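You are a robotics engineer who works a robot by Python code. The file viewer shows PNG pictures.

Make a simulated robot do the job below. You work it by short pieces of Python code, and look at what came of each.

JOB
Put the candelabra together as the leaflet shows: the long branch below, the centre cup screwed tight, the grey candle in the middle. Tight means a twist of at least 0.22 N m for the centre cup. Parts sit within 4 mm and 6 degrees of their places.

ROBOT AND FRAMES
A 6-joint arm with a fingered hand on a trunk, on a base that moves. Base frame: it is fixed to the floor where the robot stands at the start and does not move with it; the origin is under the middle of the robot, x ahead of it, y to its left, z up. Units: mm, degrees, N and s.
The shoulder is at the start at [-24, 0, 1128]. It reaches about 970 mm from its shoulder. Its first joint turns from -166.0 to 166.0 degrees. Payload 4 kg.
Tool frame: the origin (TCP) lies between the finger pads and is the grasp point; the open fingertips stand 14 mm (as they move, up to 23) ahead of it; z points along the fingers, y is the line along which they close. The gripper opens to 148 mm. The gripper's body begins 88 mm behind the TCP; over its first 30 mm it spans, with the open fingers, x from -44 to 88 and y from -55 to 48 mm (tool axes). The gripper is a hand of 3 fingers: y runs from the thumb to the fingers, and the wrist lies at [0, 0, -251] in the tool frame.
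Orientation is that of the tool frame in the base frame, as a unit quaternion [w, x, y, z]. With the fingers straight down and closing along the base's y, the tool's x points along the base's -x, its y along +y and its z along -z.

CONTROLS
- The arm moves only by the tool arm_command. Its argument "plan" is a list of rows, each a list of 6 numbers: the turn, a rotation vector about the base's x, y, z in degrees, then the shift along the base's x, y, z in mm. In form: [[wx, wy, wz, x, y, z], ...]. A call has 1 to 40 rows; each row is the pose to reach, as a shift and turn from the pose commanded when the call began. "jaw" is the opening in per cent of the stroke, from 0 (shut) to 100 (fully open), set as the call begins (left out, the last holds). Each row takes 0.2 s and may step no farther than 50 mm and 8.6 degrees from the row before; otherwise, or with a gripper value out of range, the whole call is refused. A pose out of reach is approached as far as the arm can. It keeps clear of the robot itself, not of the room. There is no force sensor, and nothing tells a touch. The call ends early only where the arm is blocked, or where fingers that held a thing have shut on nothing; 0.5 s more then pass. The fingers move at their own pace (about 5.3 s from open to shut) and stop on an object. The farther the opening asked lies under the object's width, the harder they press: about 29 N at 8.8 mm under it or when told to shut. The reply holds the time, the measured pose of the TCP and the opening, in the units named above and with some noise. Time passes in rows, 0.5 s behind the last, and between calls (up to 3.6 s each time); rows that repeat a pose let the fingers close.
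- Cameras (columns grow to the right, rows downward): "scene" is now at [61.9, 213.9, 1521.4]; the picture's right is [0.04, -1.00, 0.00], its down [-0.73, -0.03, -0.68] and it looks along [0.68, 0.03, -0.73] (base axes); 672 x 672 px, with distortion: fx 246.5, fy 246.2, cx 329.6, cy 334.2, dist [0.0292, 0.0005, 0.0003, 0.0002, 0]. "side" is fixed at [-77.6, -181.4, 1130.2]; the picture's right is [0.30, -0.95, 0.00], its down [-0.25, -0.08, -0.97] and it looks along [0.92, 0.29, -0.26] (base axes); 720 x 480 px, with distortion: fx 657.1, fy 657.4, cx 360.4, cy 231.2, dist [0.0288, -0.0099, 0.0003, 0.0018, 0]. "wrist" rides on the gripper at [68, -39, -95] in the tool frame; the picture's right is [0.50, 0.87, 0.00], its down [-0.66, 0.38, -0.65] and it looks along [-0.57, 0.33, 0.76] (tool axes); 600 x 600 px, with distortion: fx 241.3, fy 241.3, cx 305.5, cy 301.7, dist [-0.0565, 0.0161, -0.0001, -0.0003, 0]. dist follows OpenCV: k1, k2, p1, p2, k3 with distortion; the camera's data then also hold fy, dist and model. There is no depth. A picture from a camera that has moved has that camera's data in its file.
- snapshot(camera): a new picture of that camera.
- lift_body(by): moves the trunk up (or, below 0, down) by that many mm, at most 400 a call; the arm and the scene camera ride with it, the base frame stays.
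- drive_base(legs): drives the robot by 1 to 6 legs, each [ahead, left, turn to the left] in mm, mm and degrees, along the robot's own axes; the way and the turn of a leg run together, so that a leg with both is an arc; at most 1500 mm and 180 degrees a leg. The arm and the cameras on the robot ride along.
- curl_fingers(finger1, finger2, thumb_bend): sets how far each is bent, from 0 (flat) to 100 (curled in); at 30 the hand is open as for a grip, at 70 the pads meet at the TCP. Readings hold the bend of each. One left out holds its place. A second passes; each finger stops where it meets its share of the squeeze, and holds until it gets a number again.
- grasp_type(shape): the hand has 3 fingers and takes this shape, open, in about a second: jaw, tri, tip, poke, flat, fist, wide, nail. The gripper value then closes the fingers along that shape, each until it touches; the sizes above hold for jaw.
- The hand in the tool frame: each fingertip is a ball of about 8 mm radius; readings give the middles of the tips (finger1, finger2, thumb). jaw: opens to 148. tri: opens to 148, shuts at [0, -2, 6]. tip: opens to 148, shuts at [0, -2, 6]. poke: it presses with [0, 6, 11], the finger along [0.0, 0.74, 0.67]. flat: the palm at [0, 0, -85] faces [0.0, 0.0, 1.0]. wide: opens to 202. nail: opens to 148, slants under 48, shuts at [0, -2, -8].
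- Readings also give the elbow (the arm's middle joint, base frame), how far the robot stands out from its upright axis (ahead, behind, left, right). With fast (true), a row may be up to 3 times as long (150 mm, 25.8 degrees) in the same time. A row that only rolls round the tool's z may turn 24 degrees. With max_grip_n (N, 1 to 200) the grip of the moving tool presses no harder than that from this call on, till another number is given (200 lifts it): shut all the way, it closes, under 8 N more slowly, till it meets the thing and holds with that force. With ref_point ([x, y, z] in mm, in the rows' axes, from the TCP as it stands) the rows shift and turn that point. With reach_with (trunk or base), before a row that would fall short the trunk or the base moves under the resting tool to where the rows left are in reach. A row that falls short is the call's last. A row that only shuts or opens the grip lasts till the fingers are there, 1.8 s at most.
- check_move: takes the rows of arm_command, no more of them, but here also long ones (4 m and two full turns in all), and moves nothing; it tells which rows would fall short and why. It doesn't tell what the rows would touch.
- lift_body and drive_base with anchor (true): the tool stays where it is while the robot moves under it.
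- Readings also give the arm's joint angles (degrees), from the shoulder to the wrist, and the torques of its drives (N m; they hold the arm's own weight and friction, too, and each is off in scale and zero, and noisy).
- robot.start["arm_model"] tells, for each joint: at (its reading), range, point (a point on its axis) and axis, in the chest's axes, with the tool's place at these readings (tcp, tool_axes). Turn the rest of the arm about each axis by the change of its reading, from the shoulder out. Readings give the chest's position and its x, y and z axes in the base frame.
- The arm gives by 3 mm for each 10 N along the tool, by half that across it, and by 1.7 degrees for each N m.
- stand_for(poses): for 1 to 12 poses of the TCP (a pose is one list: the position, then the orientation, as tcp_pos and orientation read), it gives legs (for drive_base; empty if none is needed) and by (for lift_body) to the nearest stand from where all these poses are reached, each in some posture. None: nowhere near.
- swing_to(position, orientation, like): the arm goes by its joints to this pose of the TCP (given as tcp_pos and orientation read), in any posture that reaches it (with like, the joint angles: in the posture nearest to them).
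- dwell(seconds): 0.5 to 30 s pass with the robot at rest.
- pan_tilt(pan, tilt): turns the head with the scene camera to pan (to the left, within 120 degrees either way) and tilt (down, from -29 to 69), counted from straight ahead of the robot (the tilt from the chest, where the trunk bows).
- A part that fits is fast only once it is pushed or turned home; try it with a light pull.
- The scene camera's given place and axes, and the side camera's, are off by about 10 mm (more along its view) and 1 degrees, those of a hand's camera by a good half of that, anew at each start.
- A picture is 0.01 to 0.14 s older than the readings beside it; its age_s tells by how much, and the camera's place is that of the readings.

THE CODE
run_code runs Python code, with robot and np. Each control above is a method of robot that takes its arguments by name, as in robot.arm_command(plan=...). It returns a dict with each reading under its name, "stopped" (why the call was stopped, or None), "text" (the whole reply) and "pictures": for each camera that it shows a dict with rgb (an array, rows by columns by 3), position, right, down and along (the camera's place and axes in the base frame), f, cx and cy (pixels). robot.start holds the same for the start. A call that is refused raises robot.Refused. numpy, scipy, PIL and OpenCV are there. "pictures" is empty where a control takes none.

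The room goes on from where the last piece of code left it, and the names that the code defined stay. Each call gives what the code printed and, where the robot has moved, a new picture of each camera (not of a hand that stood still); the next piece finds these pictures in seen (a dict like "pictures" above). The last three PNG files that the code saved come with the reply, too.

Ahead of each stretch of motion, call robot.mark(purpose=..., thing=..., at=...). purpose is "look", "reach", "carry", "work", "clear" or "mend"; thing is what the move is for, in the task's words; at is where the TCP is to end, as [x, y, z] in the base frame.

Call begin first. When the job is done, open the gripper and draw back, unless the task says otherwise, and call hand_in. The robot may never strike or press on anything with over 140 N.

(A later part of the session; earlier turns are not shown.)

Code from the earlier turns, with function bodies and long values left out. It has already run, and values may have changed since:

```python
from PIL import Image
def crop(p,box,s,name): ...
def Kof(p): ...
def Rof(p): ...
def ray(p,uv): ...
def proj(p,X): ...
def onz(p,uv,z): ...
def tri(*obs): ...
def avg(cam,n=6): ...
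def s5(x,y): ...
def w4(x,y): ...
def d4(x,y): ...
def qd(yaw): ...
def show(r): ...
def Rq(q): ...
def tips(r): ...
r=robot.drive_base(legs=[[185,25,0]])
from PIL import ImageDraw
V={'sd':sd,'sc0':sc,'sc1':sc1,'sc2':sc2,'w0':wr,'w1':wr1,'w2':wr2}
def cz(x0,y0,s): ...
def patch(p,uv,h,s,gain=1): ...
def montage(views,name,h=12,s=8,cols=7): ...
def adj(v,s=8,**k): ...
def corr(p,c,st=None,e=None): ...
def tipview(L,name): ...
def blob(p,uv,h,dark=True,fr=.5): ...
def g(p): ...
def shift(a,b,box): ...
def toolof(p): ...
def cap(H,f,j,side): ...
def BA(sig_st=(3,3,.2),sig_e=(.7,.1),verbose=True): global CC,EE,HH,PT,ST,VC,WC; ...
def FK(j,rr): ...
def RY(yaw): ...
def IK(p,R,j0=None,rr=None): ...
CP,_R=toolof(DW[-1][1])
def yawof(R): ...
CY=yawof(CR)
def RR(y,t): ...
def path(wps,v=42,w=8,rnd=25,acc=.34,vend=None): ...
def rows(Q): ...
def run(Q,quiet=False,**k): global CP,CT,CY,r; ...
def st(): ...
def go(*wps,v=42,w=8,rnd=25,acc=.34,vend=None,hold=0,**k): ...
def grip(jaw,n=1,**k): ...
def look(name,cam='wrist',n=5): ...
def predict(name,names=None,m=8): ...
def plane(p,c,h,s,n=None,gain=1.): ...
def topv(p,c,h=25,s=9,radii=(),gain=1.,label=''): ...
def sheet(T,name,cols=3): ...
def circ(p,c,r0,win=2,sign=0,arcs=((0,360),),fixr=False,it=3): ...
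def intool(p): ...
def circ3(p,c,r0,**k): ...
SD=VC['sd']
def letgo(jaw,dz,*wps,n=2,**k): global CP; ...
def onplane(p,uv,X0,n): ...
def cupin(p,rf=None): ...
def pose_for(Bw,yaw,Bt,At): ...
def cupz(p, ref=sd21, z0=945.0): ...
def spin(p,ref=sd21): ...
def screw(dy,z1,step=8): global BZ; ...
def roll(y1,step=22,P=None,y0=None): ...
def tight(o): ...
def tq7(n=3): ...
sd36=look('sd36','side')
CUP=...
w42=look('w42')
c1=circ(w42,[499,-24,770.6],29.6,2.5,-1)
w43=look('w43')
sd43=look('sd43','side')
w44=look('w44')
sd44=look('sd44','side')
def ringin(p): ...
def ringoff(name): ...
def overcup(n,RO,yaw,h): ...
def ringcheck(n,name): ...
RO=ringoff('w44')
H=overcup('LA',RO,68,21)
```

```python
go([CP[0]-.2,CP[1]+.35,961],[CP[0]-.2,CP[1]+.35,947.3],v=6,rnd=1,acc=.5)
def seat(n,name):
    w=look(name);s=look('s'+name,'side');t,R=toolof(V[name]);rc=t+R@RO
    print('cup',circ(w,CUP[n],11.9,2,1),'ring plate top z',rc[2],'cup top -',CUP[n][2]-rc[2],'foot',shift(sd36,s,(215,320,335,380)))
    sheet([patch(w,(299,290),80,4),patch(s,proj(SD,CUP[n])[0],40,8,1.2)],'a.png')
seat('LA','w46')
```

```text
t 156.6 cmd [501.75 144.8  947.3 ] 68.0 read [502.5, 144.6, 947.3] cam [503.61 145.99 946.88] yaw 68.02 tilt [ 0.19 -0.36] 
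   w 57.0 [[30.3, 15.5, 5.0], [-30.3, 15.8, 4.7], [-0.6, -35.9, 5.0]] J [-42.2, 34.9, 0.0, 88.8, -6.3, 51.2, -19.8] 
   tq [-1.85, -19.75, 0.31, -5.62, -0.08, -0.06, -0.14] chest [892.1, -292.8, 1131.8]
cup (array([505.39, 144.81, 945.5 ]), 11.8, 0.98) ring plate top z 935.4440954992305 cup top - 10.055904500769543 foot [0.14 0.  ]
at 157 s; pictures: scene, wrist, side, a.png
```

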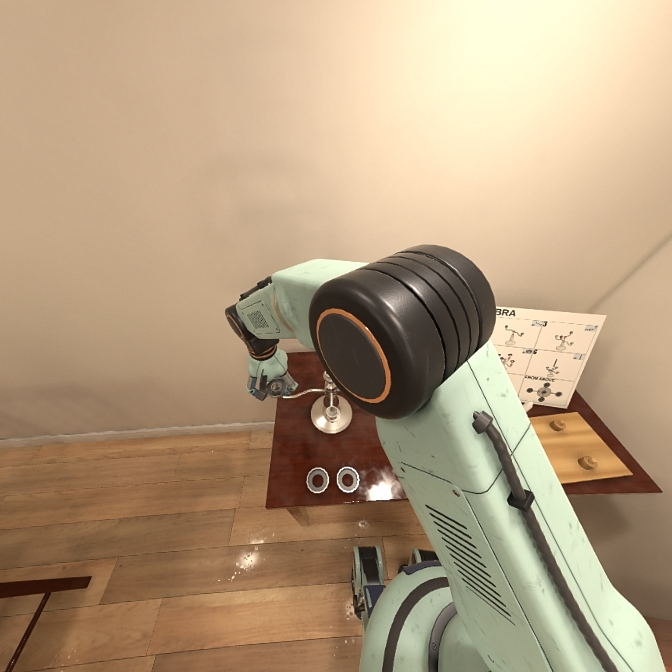

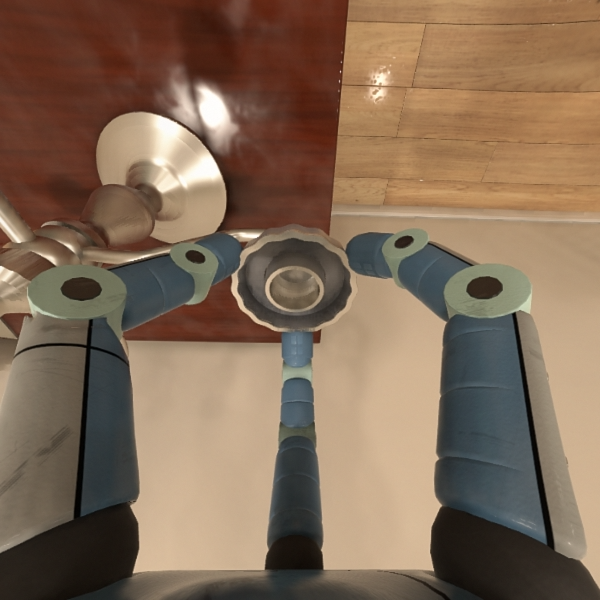

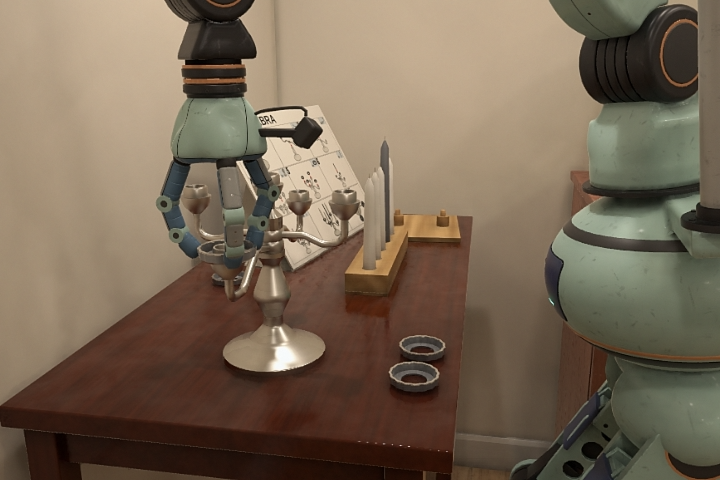

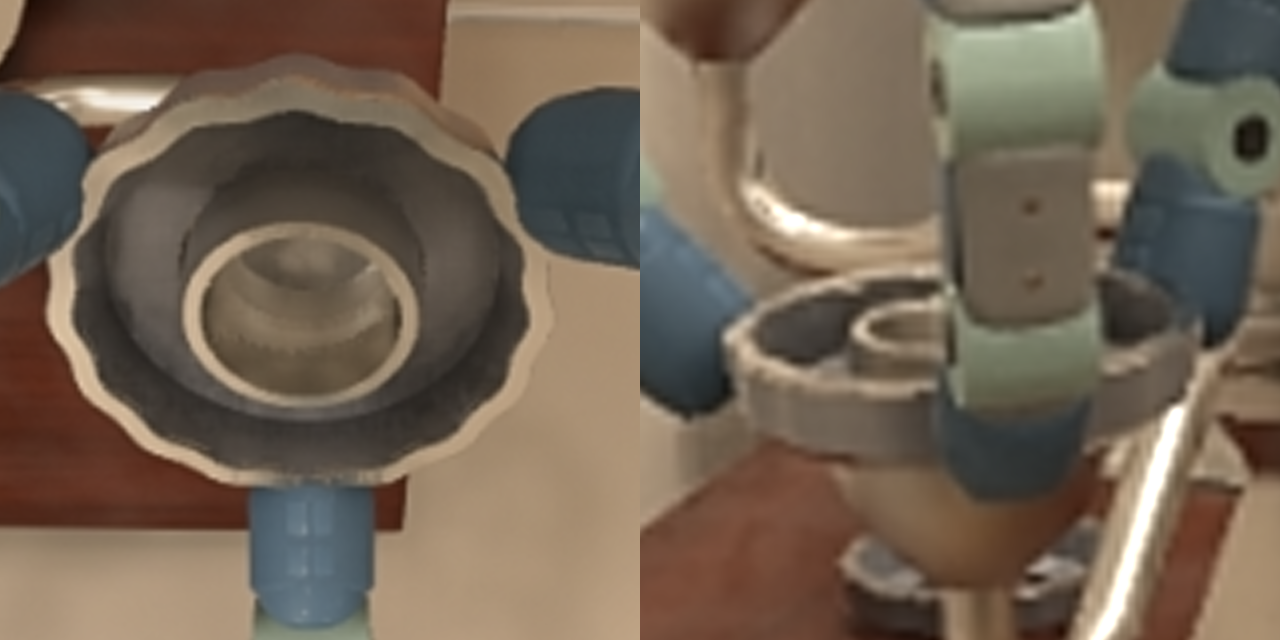

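```python
robot.mark(purpose='clear',thing='drip ring 1',at=[505,135,990])
letgo(50,.3,[CP[0],CP[1],980],[508,125,995],rnd=8,n=2)
sd47=look('sd47','side');w47=look('w47')
def toring(n,yaw,*via):
    X=PT[n];robot.mark(purpose='reach',thing='drip ring '+n[-1],at=[float(X[0]),float(X[1]),773.])
    go(*via,[X[0],X[1],800,yaw],rnd=18,vend=.22)
    w=look('t');t=toolof(V['t'])[0];c=circ(w,X-[0,0,9],15.5,2.5,0);c3=circ3(w,c[0],15.5,win=1.5);print(c,c3,'rel',c[0]-t,c3[0]-t);return (c[0]+c3[0])/2-t
rel=toring('ring2',68,[565,5,975],[620,-28,900],[624.3,-26,860])
sheet([patch(w47,(299,270),80,4),patch(sd47,proj(SD,CUP['LA'])[0],40,8,1.2)],'a.png')
```

```text
t 158.8 cmd [508. 125. 995.] 68.0 read [509.9, 124.2, 995.4] cam [509.12 125.47 994.76] yaw 67.95 tilt [ 0.13 -0.39] 
   w 74.1 [[39.6, 21.6, 6.3], [-38.4, 21.7, 6.6], [0.6, -45.6, 5.3]] J [-43.6, 28.7, 0.0, 91.5, -6.1, 54.9, -18.8] 
   tq [-1.25, -18.19, 0.44, -6.4, 0.01, 0.16, -0.21] chest [892.0, -292.7, 1131.8]
t 161.3 cmd [624.33 -25.95 800.  ] 68.0 read [625.2, -27.7, 798.9] cam [624.15 -26.66 800.14] yaw 67.97 tilt [ 0.12 -0.4 ] 
   w 74.1 [[39.6, 21.6, 6.3], [-38.4, 21.7, 6.6], [0.6, -45.6, 5.3]] J [-45.2, 35.2, 0.0, 131.8, -32.8, 9.5, 11.6] 
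   tq [-1.54, -16.01, 0.74, -1.97, -0.13, -0.06, -0.13] chest [892.0, -292.7, 1131.8]
(array([623.61, -24.45, 761.58]), 15.55, 0.99) (array([623.64, -24.64, 761.91]), 0.99) rel [ -0.54   2.21 -38.56] [ -0.52   2.02 -38.23]
at 161 s; pictures: scene, wrist, side, a.png
```

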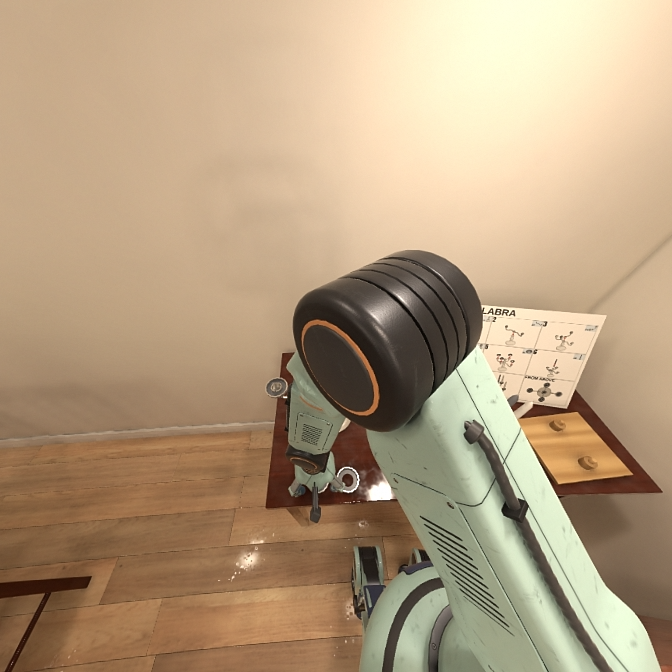

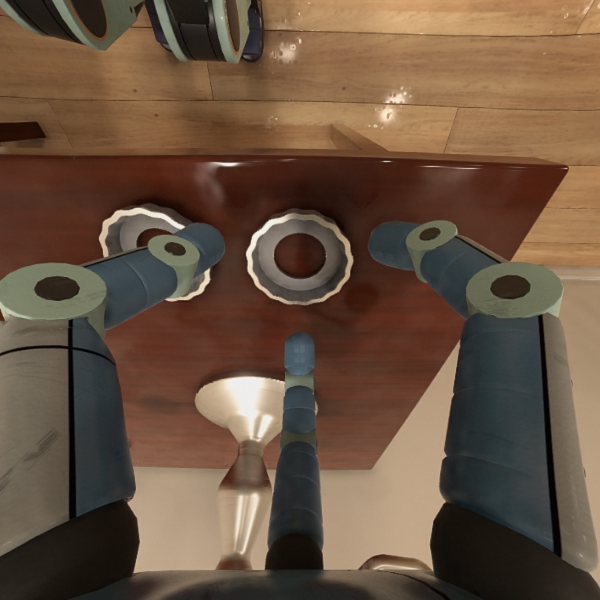

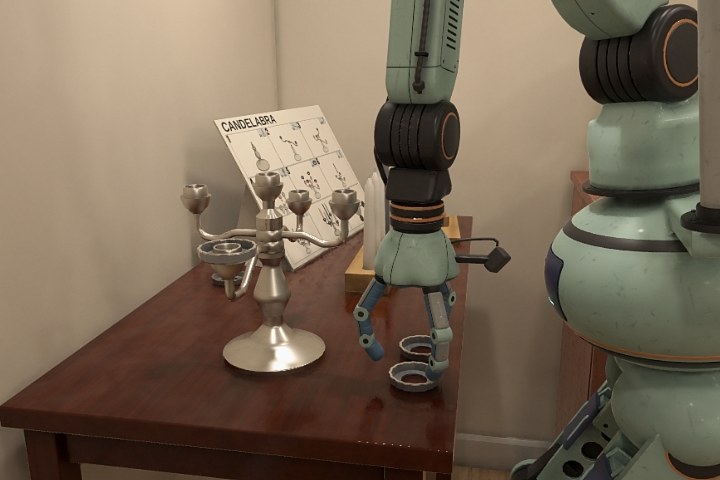

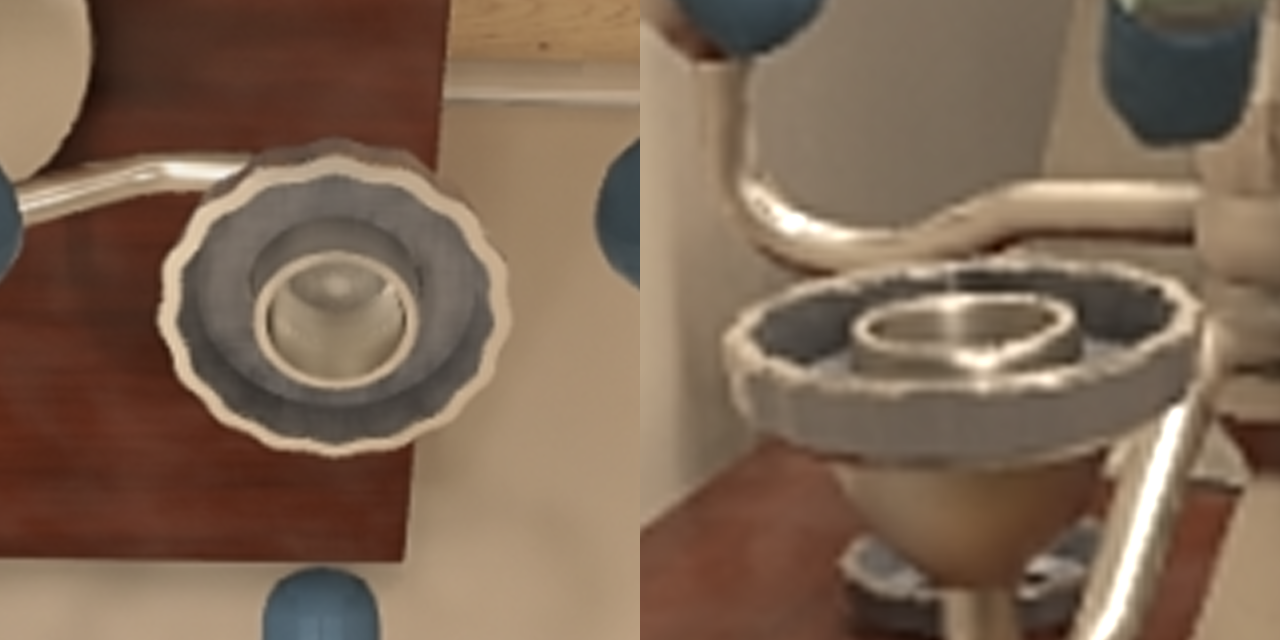

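```python
for p in [[623.3,-23.9,773.3],[704,-17,800],[704,-17,773.3],[704,-17,900]]:print(IK(np.array(p),RY(68)))
def pickring(rel,z=773.3):
    X=CP+rel-.5*RY(CY).apply(RO);go([X[0],X[1],z],v=14,vend=.3,quiet=True)
    grip(37.5,n=1);look('t');ro=ringoff('t')
    ok=(not r['stopped']) and 56<r['grip_width']<60 and np.linalg.norm(ro[:2])<2.5 and abs(ro[2]-11.5)<2;print('ok',ok);return ok,ro
ok,ro=pickring(rel)
if ok:
    RO=ro;H=overcup('LB',RO,68,21);robot.mark(purpose='carry',thing='drip ring 2',at=[791,186,947])
    go([CP[0],CP[1],810],[680,-40,900],[770,20,1000],[H[0],H[1]-15,1005],[H[0],H[1],990],H,v=36,rnd=14,acc=.22,vend=.2)
    ringcheck('LB','w48')
```

```text
(array([-44.66,  39.86,  -0.  , 130.11, -48.14,   7.04,  26.6 ]), np.float64(2.9576738069808455e-13))
(array([-34.12,  32.73,  -0.  , 140.08, -76.47,   4.3 ,  44.58]), np.float64(6.096059687325042e-13))
(array([ -33.77,   37.81,   -0.  ,  138.74, -123.59,    4.97,   91.49]), np.float64(1.627962576238237e-11))
(array([-35.5 ,  13.92,  -0.  , 141.62, -13.48,  18.86, -17.69]), np.float64(3.518012675006032e-13))
t 164.2 cmd [623.22 -23.81 773.3 ] 68.0 read [622.9, -23.3, 773.7] cam [623.42 -21.44 773.72] yaw 67.89 tilt [-0.03 -0.21] 
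   w 55.2 [[31.1, 18.3, 4.3], [-31.4, 18.4, 4.8], [-1.0, -32.3, 4.7]] J [-44.6, 39.7, 0.0, 130.1, -45.6, 7.2, 24.0] 
   tq [-1.25, -15.11, 0.73, -1.22, 0.02, -0.05, -0.17] chest [892.2, -292.9, 1131.8]
ring in hand [ -1.54   1.26 -11.5 ] 1.0 (15.49, 1.0)
ok False
at 164 s; pictures: scene, wrist, side
```

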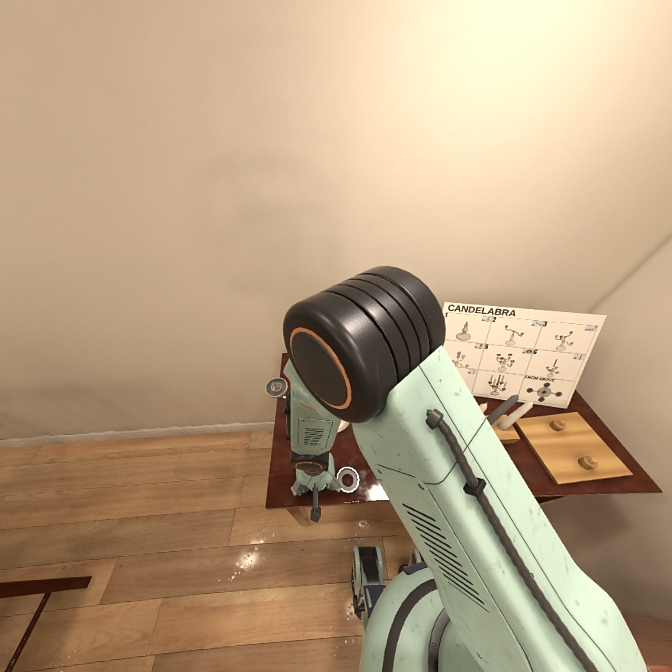

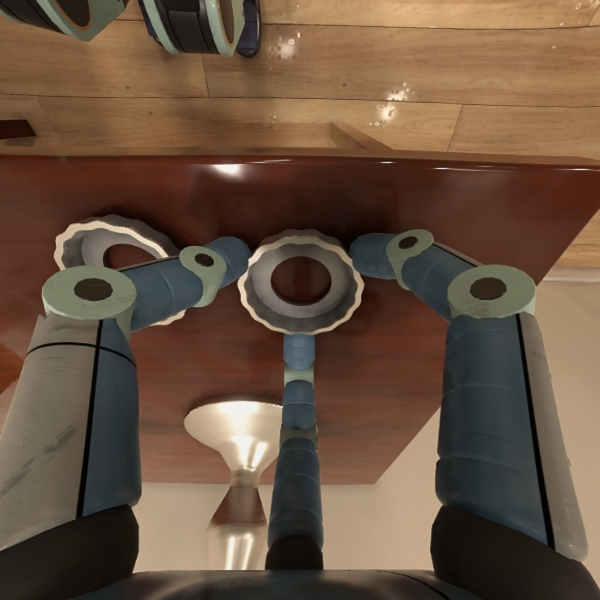

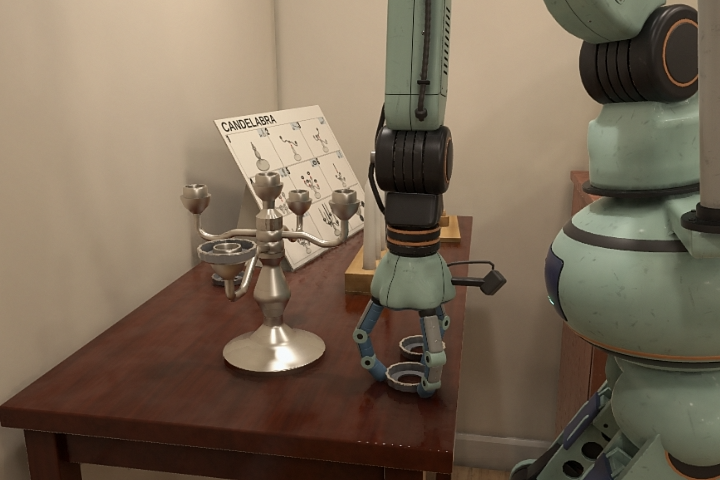

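```python
def liftcheck(ro,dx=0,dy=0,dz=16):
    go([CP[0]+dx,CP[1]+dy,CP[2]+dz],v=12,acc=.4);look('t');r2_=ringoff('t')
    ok=(not r['stopped']) and r['grip_width']>53 and np.linalg.norm(r2_-ro)<1.5;print('held',ok);return ok,r2_
robot.mark(purpose='carry',thing='drip ring 2',at=[791,186,947])
ok,ro=liftcheck(ro)
if ok:
    RO=ro;H=overcup('LB',RO,68,21)
    go([CP[0]+3,CP[1]-3,850],[680,-35,940],[760,20,1010],[H[0],H[1]-15,1010],[H[0],H[1],990],H,v=34,rnd=14,acc=.22,vend=.2)
    RO=ringoff('t') if look('t') else RO
    ringcheck('LB','w48')
```

```text
t 165.3 cmd [623.22 -23.81 789.3 ] 68.0 read [623.3, -24.2, 790.1] cam [623.41 -22.95 788.6 ] yaw 67.98 tilt [ 0.1  -0.21] 
   w 54.5 [[30.8, 17.8, 6.5], [-31.1, 17.7, 5.8], [0.3, -33.2, 6.2]] J [-44.8, 37.2, 0.0, 130.8, -36.5, 8.6, 15.1] 
   tq [-1.85, -15.32, 0.22, -2.17, -0.01, 0.09, -0.24] chest [892.1, -292.8, 1131.8]
ring in hand [ -1.31   1.62 -12.6 ] 1.0 (15.34, 1.0)
held True
t 169.3 cmd [792.53 184.03 966.2 ] 68.0 read [793.1, 183.8, 966.5] cam [793.41 184.83 965.69] yaw 67.92 tilt [ 0.17 -0.36] 
   w 54.6 [[32.0, 19.5, 6.2], [-32.9, 18.8, 5.7], [0.3, -33.2, 6.2]] J [-10.4, 18.6, 0.0, 111.9, -2.0, 42.5, -53.9] 
   tq [-0.52, -16.57, 0.24, -5.26, -0.14, -0.1, -0.03] chest [892.1, -292.8, 1131.8]
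ring in hand [ -2.16   1.51 -12.87] 0.88 (15.28, 0.87)
ring [791.25 186.33 952.83] (array([791.28, 186.34, 952.83]), 15.5, 0.88) 
cup [791.2 185.7 945.2] (array([791.04, 187.36, 945.2 ]), 11.9, 0.68) (array([791.49, 185.84, 945.2 ]), 13.85, 0.6)
at 169 s; pictures: scene, wrist, side, a.png
```

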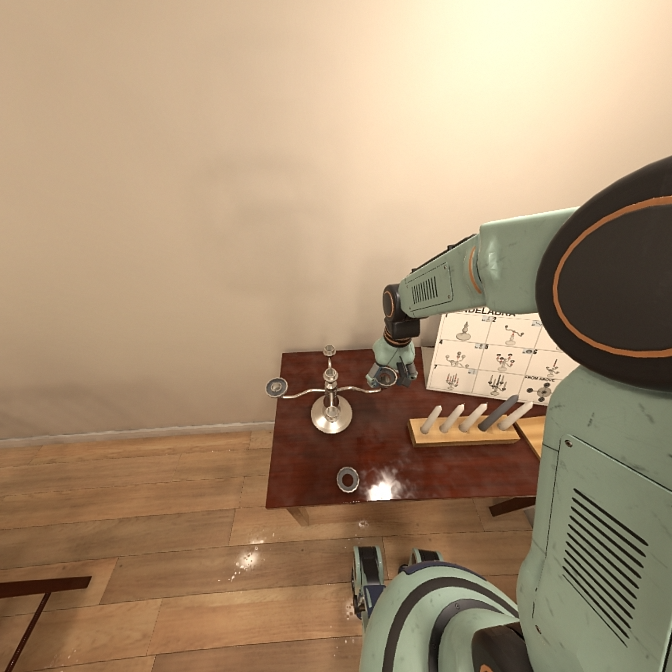

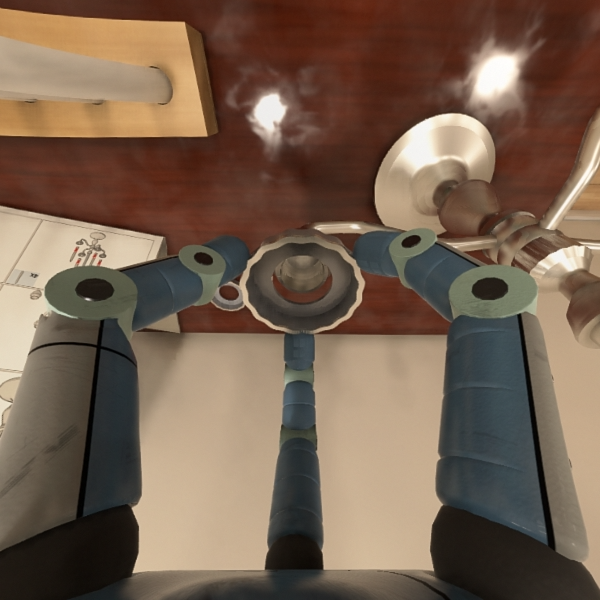

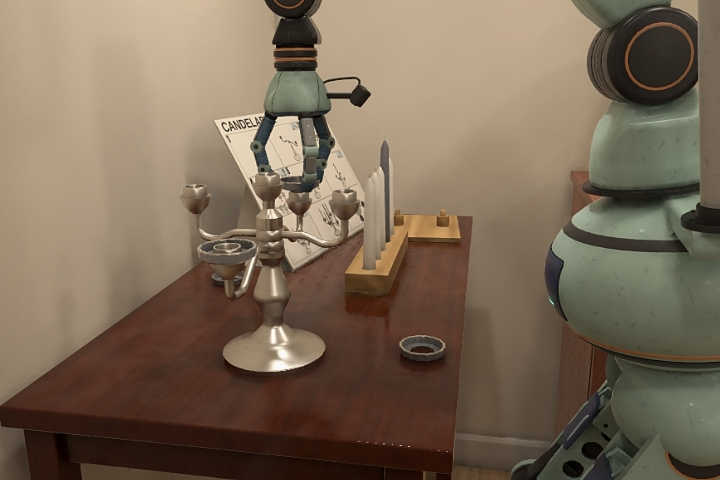

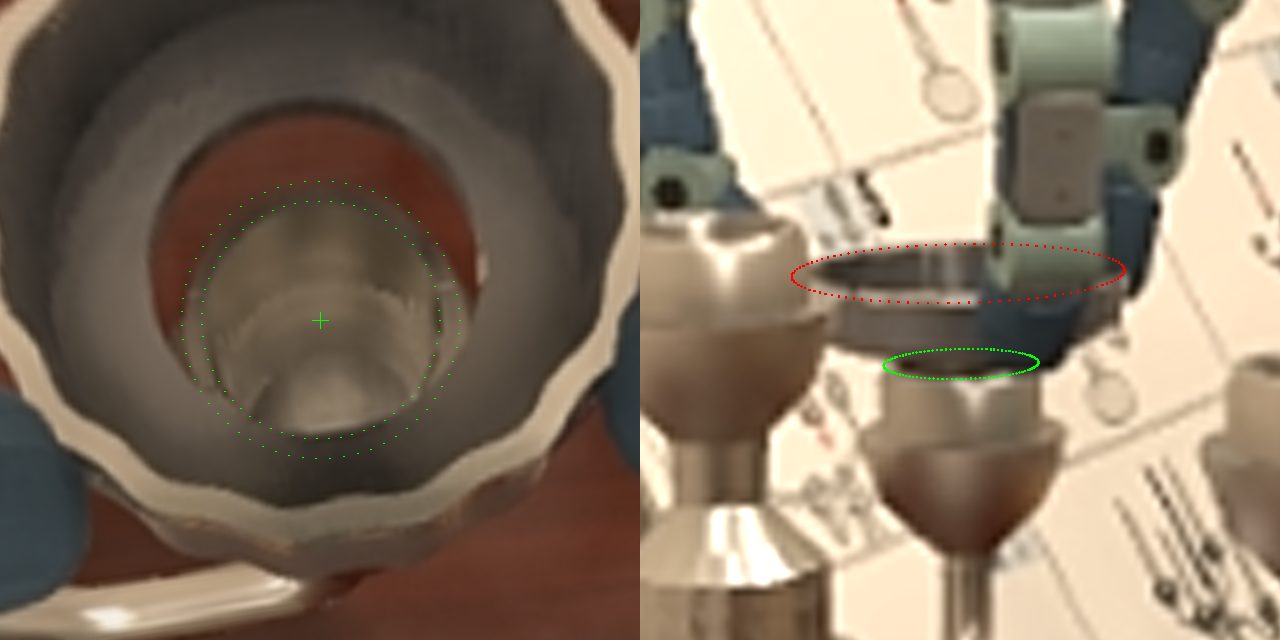

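```python
go([CP[0]+.3,CP[1]-.3,962],[CP[0]+.3,CP[1]-.3,948.3],v=6,rnd=1,acc=.5)
seat('LB','w49')
```

```text
t 170.6 cmd [792.83 183.73 948.3 ] 68.0 read [794.0, 184.4, 948.3] cam [793.52 185.38 948.14] yaw 67.90 tilt [ 0.16 -0.32] 
   w 54.6 [[32.0, 19.5, 6.2], [-32.6, 19.5, 5.9], [0.3, -33.2, 6.2]] J [-10.3, 20.5, 0.0, 112.6, -2.1, 39.9, -53.8] 
   tq [-0.3, -15.45, 0.53, -5.46, -0.09, -0.08, -0.12] chest [892.1, -292.8, 1131.8]
cup (array([791.44, 186.97, 945.2 ]), 11.94, 1.0) ring plate top z 935.2744136110693 cup top - 9.925586388930697 foot [-0.16  0.18]
at 171 s; pictures: scene, wrist, side, a.png
```

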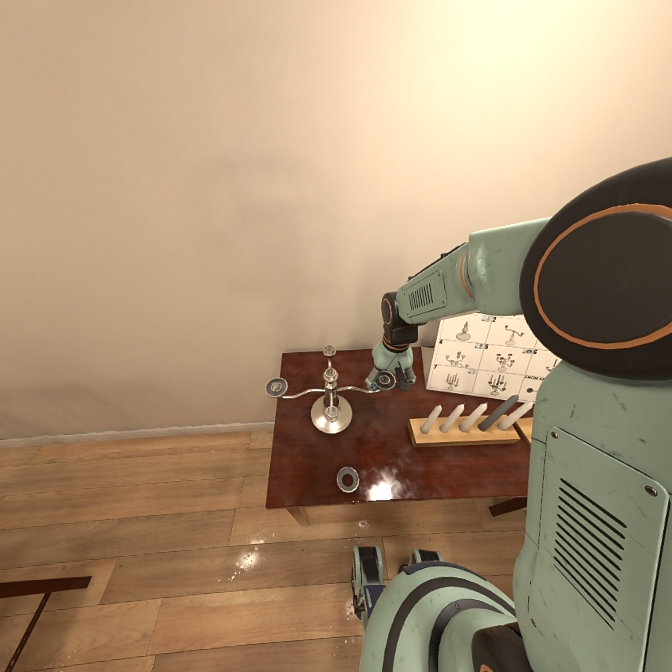

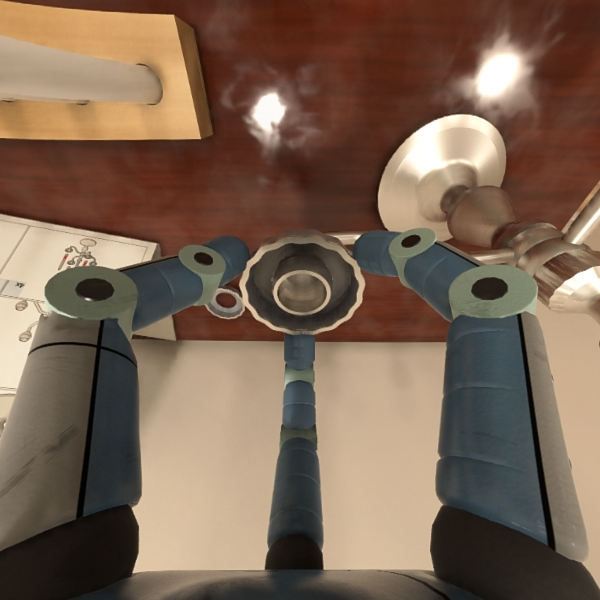

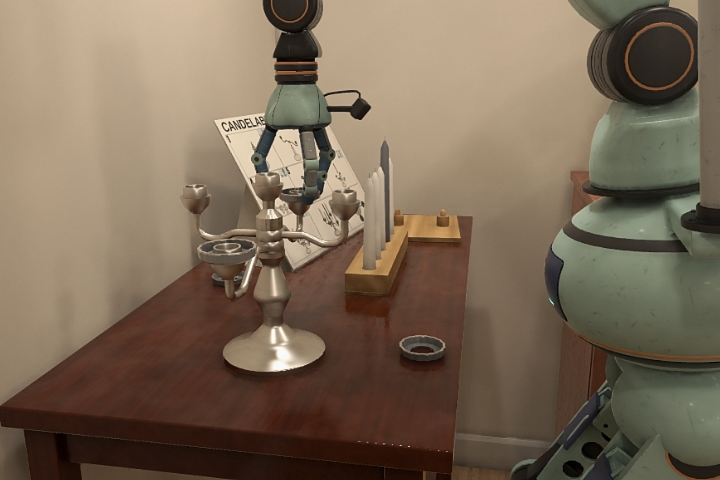

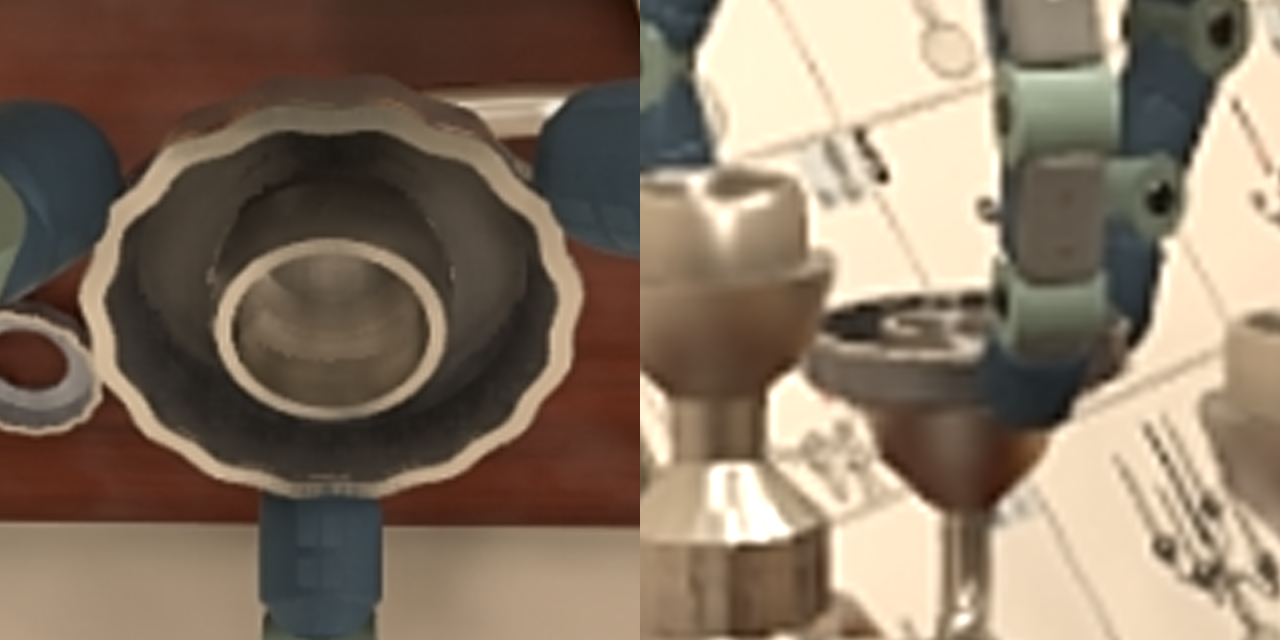

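```python
robot.mark(purpose='clear',thing='drip ring 2',at=[790,165,1000])
letgo(50,.3,[CP[0],CP[1],985],[789,160,1005],rnd=8,n=2)
sd50=look('sd50','side');w50=look('w50')
print(robot.check_move(plan=rows(path([[765,20,1000,45],[712,-22,920,38],[704.4,-18,870],[704.4,-17,773.3]],rnd=18,vend=.12)))['text'])
X=PT['ring3'];robot.mark(purpose='reach',thing='drip ring 3',at=[704.4,-17.,773.])
go([765,20,1000,45],[712,-22,920,38],[704.2,-17.5,870],[704.2,-17.5,800],rnd=18,vend=.14)
def ringrel(X):
    w=look('t');t=toolof(V['t'])[0];c=circ(w,X-[0,0,9],15.5,2.5,0);c3=circ3(w,c[0],15.5,win=1.5);print(c,c3,'rel',c[0]-t,c3[0]-t);return (c[0]+c3[0])/2-t
rel=ringrel(X)
sheet([patch(w50,(299,270),80,4),patch(sd50,proj(SD,CUP['LB'])[0],40,8,1.2)],'a.png')
```

```text
t 173.0 cmd [ 789.  160. 1005.] 68.0 read [790.2, 159.6, 1005.0] cam [ 789.4   160.4  1004.69] yaw 67.99 tilt [ 0.04 -0.3 ] 
   w 73.0 [[39.6, 21.8, 6.0], [-39.3, 22.0, 5.8], [0.0, -44.5, 5.5]] J [-11.7, 12.0, 0.0, 114.7, -2.2, 46.2, -52.6] 
   tq [-0.05, -13.18, 0.72, -5.85, -0.03, 0.11, -0.18] chest [892.1, -292.9, 1131.8]
every row is in reach
fingertips at the last pose, as now bent (base frame): [[661.0, -23.0, 767.0], [721.0, 24.0, 767.0], [733.0, -52.0, 767.0]]
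t 176.0 cmd [704.2 -17.5 800. ] 38.0 read [704.5, -18.2, 800.3] cam [704.52 -16.45 799.58] yaw 37.74 tilt [-0.05 -0.55] 
   w 73.1 [[39.6, 21.8, 6.0], [-39.3, 22.0, 5.8], [0.0, -44.5, 5.5]] J [-34.0, 32.7, 0.0, 140.1, -70.0, 4.2, 68.1] 
   tq [-1.14, -15.07, 0.84, -1.04, -0.02, 0.03, -0.16] chest [892.0, -292.8, 1131.8]
(array([704.74, -16.35, 761.51]), 15.53, 1.0) (array([704.7 , -16.43, 761.67]), 0.99) rel [  0.22   0.1  -38.08] [  0.18   0.02 -37.91]
at 176 s; pictures: scene, wrist, side, a.png
```

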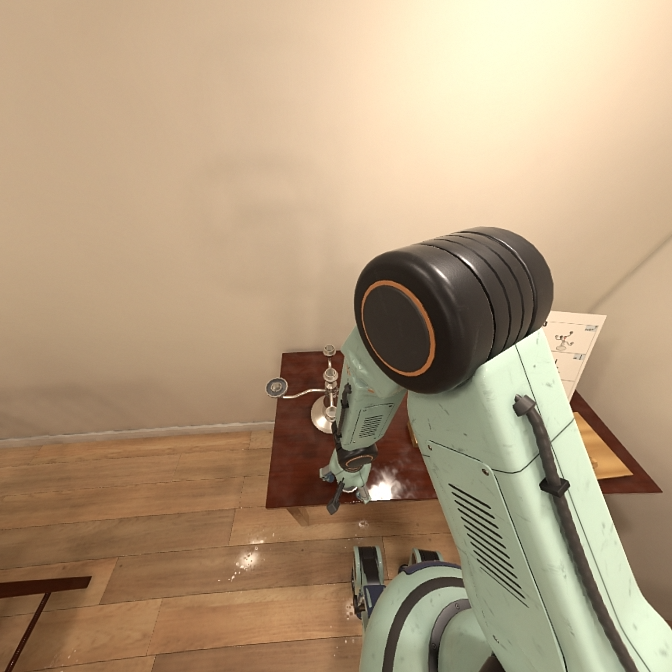

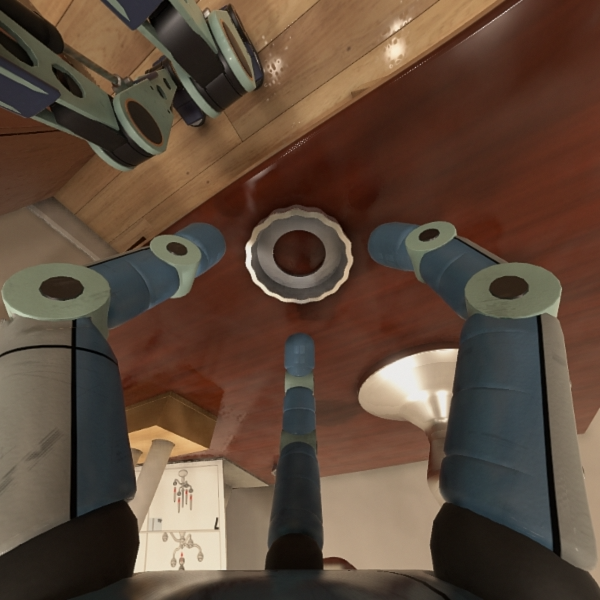

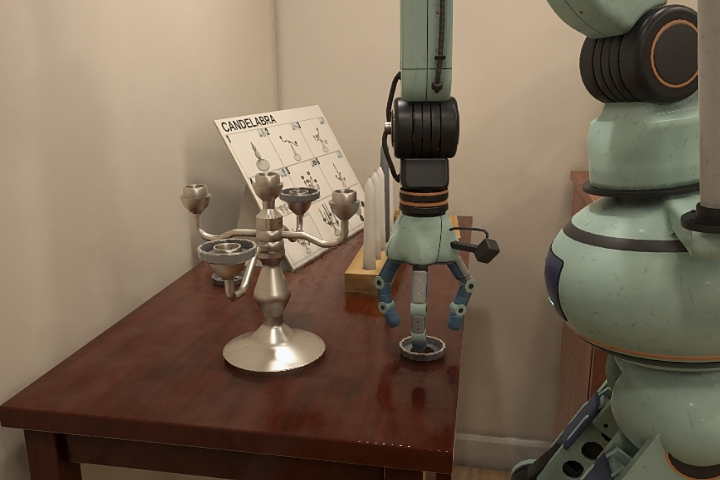

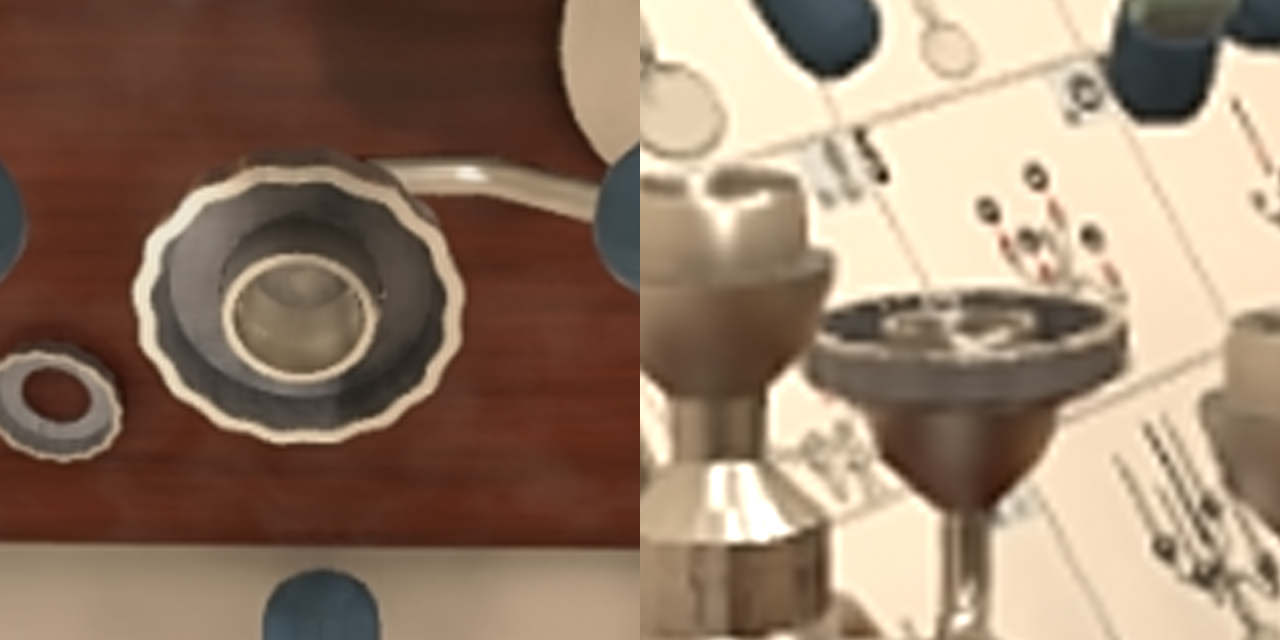

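```python
def pickring(rel,z=773.3,v=14):
    X=CP+rel-RY(CY).apply([0,-.7,0]);go([X[0],X[1],z],v=v,vend=.4,quiet=True)
    if r['stopped']: return False,None
    look('t');r0=ringoff('t')
    if np.linalg.norm(r0[:2])>2.5 or r0[2]>13: return False,r0
    grip(37.5,n=1);look('t');ro=ringoff('t')
    ok=(not r['stopped']) and 54<r['grip_width']<60 and np.linalg.norm(ro[:2])<2.8 and abs(ro[2]-11.5)<2;print('ok',ok);return ok,ro
ok,ro=pickring(rel,v=6)
if ok:
    robot.mark(purpose='carry',thing='drip ring 3',at=[658,71,979])
    go([CP[0],CP[1],803],v=6,acc=.5);look('t');r2_=ringoff('t');ok=(not r['stopped']) and np.linalg.norm(r2_-ro)<1.8;ro=r2_
if ok:
    RO=ro;H=overcup('SN',RO,38,21.5)
    go([CP[0],CP[1],1000],[698,-10,1030],[H[0],H[1]-5,1030],[H[0],H[1],1015],H,v=32,rnd=10,acc=.14,vend=.2)
    RO=ringoff('t') if look('t') else RO
    ringcheck('SN','w51')
```

```text
ring in hand [ -0.35  -0.77 -12.66] 1.0 (15.33, 1.0)
t 179.2 cmd [703.97 -16.89 773.3 ] 38.0 read [704.8, -16.6, 775.2] cam [704.98 -15.79 774.75] yaw 37.83 tilt [-0.2  -0.12] 
   w 54.6 [[30.4, 17.7, 6.1], [-29.7, 17.0, 4.5], [0.0, -32.7, 5.2]] J [-33.6, 37.5, 0.0, 138.9, -123.4, 4.7, 121.3] 
   tq [-1.21, -14.84, 0.61, -0.75, -0.11, -0.04, -0.23] chest [892.1, -292.8, 1131.8]
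ring in hand [ -0.99   1.58 -11.95] 0.98 (15.44, 0.98)
ok True
t 180.9 cmd [703.97 -16.89 803.  ] 38.0 read [705.6, -15.2, 803.2] cam [704.97 -15.08 802.6 ] yaw 37.84 tilt [-0.25 -0.06] 
   w 53.8 [[32.0, 17.6, 5.9], [-31.3, 18.2, 6.6], [0.7, -34.0, 5.9]] J [-33.9, 32.0, 0.0, 140.5, -74.1, 4.2, 72.2] 
   tq [-0.83, -13.91, 0.19, -1.39, -0.13, -0.01, -0.17] chest [892.1, -292.8, 1131.8]
ring in hand [ -0.99   1.99 -12.93] 0.98 (15.28, 0.99)
t 184.6 cmd [659.14  69.1  998.4 ] 38.0 read [660.6, 69.6, 998.8] cam [660.11  68.98 998.96] yaw 37.83 tilt [-0.17 -0.2 ] 
   w 55.2 [[32.4, 19.1, 5.9], [-31.7, 18.4, 6.5], [0.7, -34.0, 5.9]] J [-33.9, 9.9, 0.0, 121.0, -5.8, 43.2, 2.4] 
   tq [-1.2, -12.78, 0.85, -5.38, -0.08, -0.01, -0.14] chest [892.1, -292.8, 1131.8]
ring in hand [ -1.03   2.32 -12.6 ] 0.92 (15.32, 0.91)
ring [659.08  71.29 986.36] (array([659.08,  71.28, 986.36]), 15.49, 0.92) 
cup [658.2  71.1 976.9] (array([658.38,  70.76, 976.9 ]), 11.9, 0.88) (array([658.45,  70.79, 976.9 ]), 13.85, 0.95)
at 185 s; pictures: scene, wrist, side, a.png
```

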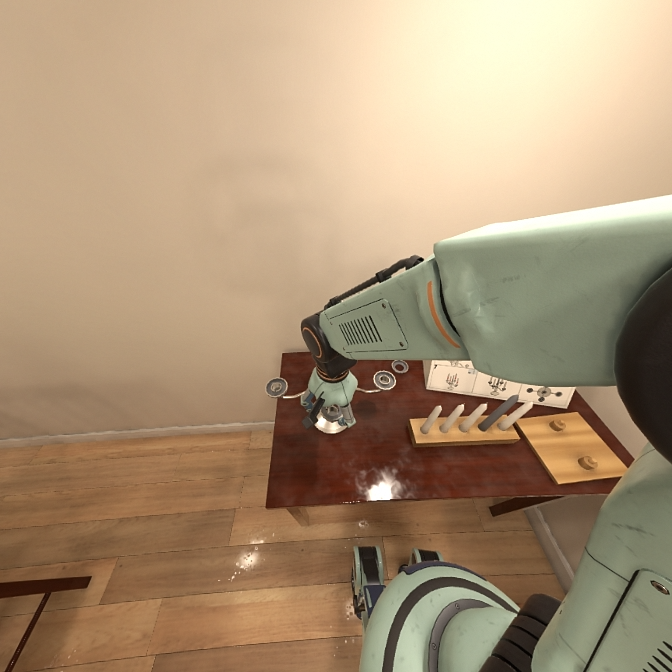

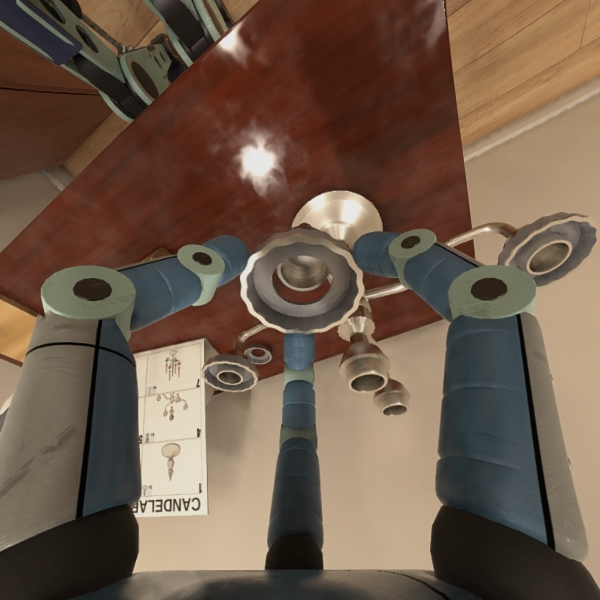

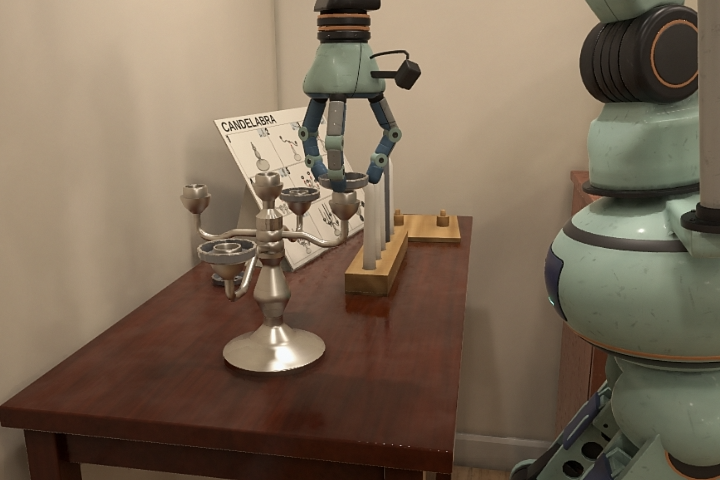

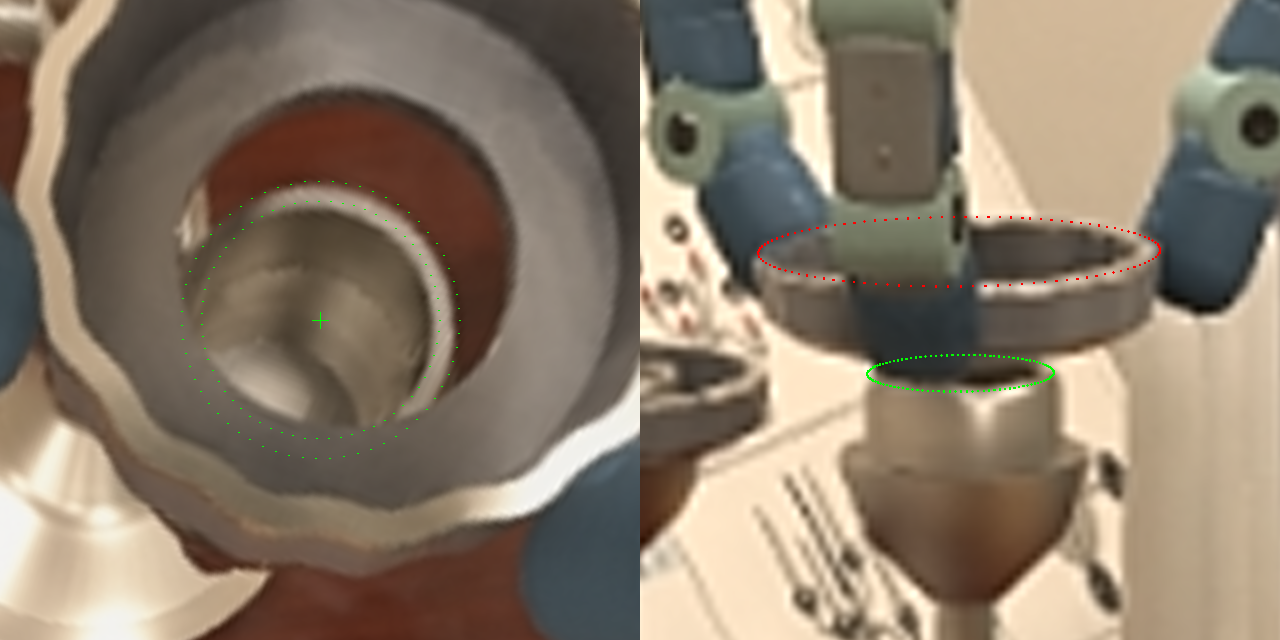

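```python
go([CP[0]-.6,CP[1]-.5,994],[CP[0]-.6,CP[1]-.5,979.4],v=6,rnd=1,acc=.5)
seat('SN','w52');ro=ringoff('w52')
a=circ3(VC['w52'],CUP['SN'],11.9,win=2,sign=1);rim=circ(VC['w52'],CUP['SN'],29.6,2,-1);print(a,rim)
import shutil;shutil.copy('a.png','b.png')
if not r['stopped'] and abs(r['tcp_pos'][2]-CP[2])<2.2 and np.linalg.norm((rim[0]-a[0])[:2])<2.2:
    robot.mark(purpose='clear',thing='drip ring 3',at=[675,85,1035])
    letgo(50,.3,[CP[0],CP[1],1015],[678,85,1035],rnd=8,n=2)
    sd53=look('sd53','side');w53=look('w53')
    rel=toring('ring4',38,[820,270,1030],[880,352,950],[884.6,359,880])
    sheet([patch(w53,(299,240),80,4),patch(sd53,proj(SD,CUP['SN'])[0],40,8,1.2)],'a.png')
```

```text
t 186.0 cmd [658.54  68.6  979.4 ] 38.0 read [660.1, 69.0, 979.1] cam [658.69  69.69 978.78] yaw 37.77 tilt [-0.11 -0.29] 
   w 53.3 [[31.1, 19.7, 5.5], [-31.7, 18.4, 6.5], [0.7, -34.0, 5.9]] J [-33.9, 12.0, 0.0, 122.0, -6.2, 40.1, 2.8] 
   tq [-1.62, -12.96, 0.45, -4.94, -0.04, -0.18, -0.08] chest [892.1, -292.8, 1131.8]
cup (array([657.18,  71.32, 976.9 ]), 11.83, 0.99) ring plate top z 966.1710310321597 cup top - 10.728968967840274 foot [-0.01  0.02]
ring in hand [ -0.92   1.67 -13.33] 0.46 (15.07, 0.45)
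(array([657.33,  71.66, 976.44]), 0.99) (array([657.64,  71.56, 976.9 ]), 29.51, 0.53)
t 188.3 cmd [ 678.   85. 1035.] 38.0 read [679.4, 85.4, 1034.3] cam [ 680.1   85.9 1034. ] yaw 37.84 tilt [-0.17 -0.25] 
   w 73.9 [[39.7, 22.7, 6.1], [-39.0, 22.7, 6.0], [0.1, -44.7, 6.5]] J [-30.6, 6.5, 0.0, 118.0, -4.7, 49.2, -2.1] 
   tq [-1.34, -11.79, 0.86, -5.88, -0.15, -0.02, -0.07] chest [892.0, -292.8, 1131.8]
t 191.7 cmd [884.56 358.99 800.  ] 38.0 read [886.0, 358.3, 800.9] cam [886.05 359.76 800.1 ] yaw 37.83 tilt [-0.21 -0.15] 
   w 73.9 [[39.7, 22.7, 6.1], [-39.0, 22.7, 6.0], [0.1, -44.7, 6.5]] J [1.9, 55.0, 0.0, 72.2, 0.5, 45.5, -37.8] 
   tq [0.21, -23.85, 0.61, -5.36, -0.06, -0.07, -0.09] chest [892.1, -292.8, 1131.8]
(array([885.01, 359.97, 761.78]), 15.54, 0.99) (array([884.96, 359.89, 761.94]), 1.0) rel [ -1.04   0.22 -38.33] [ -1.09   0.13 -38.17]
at 192 s; pictures: scene, wrist, side, b.png, a.png
```

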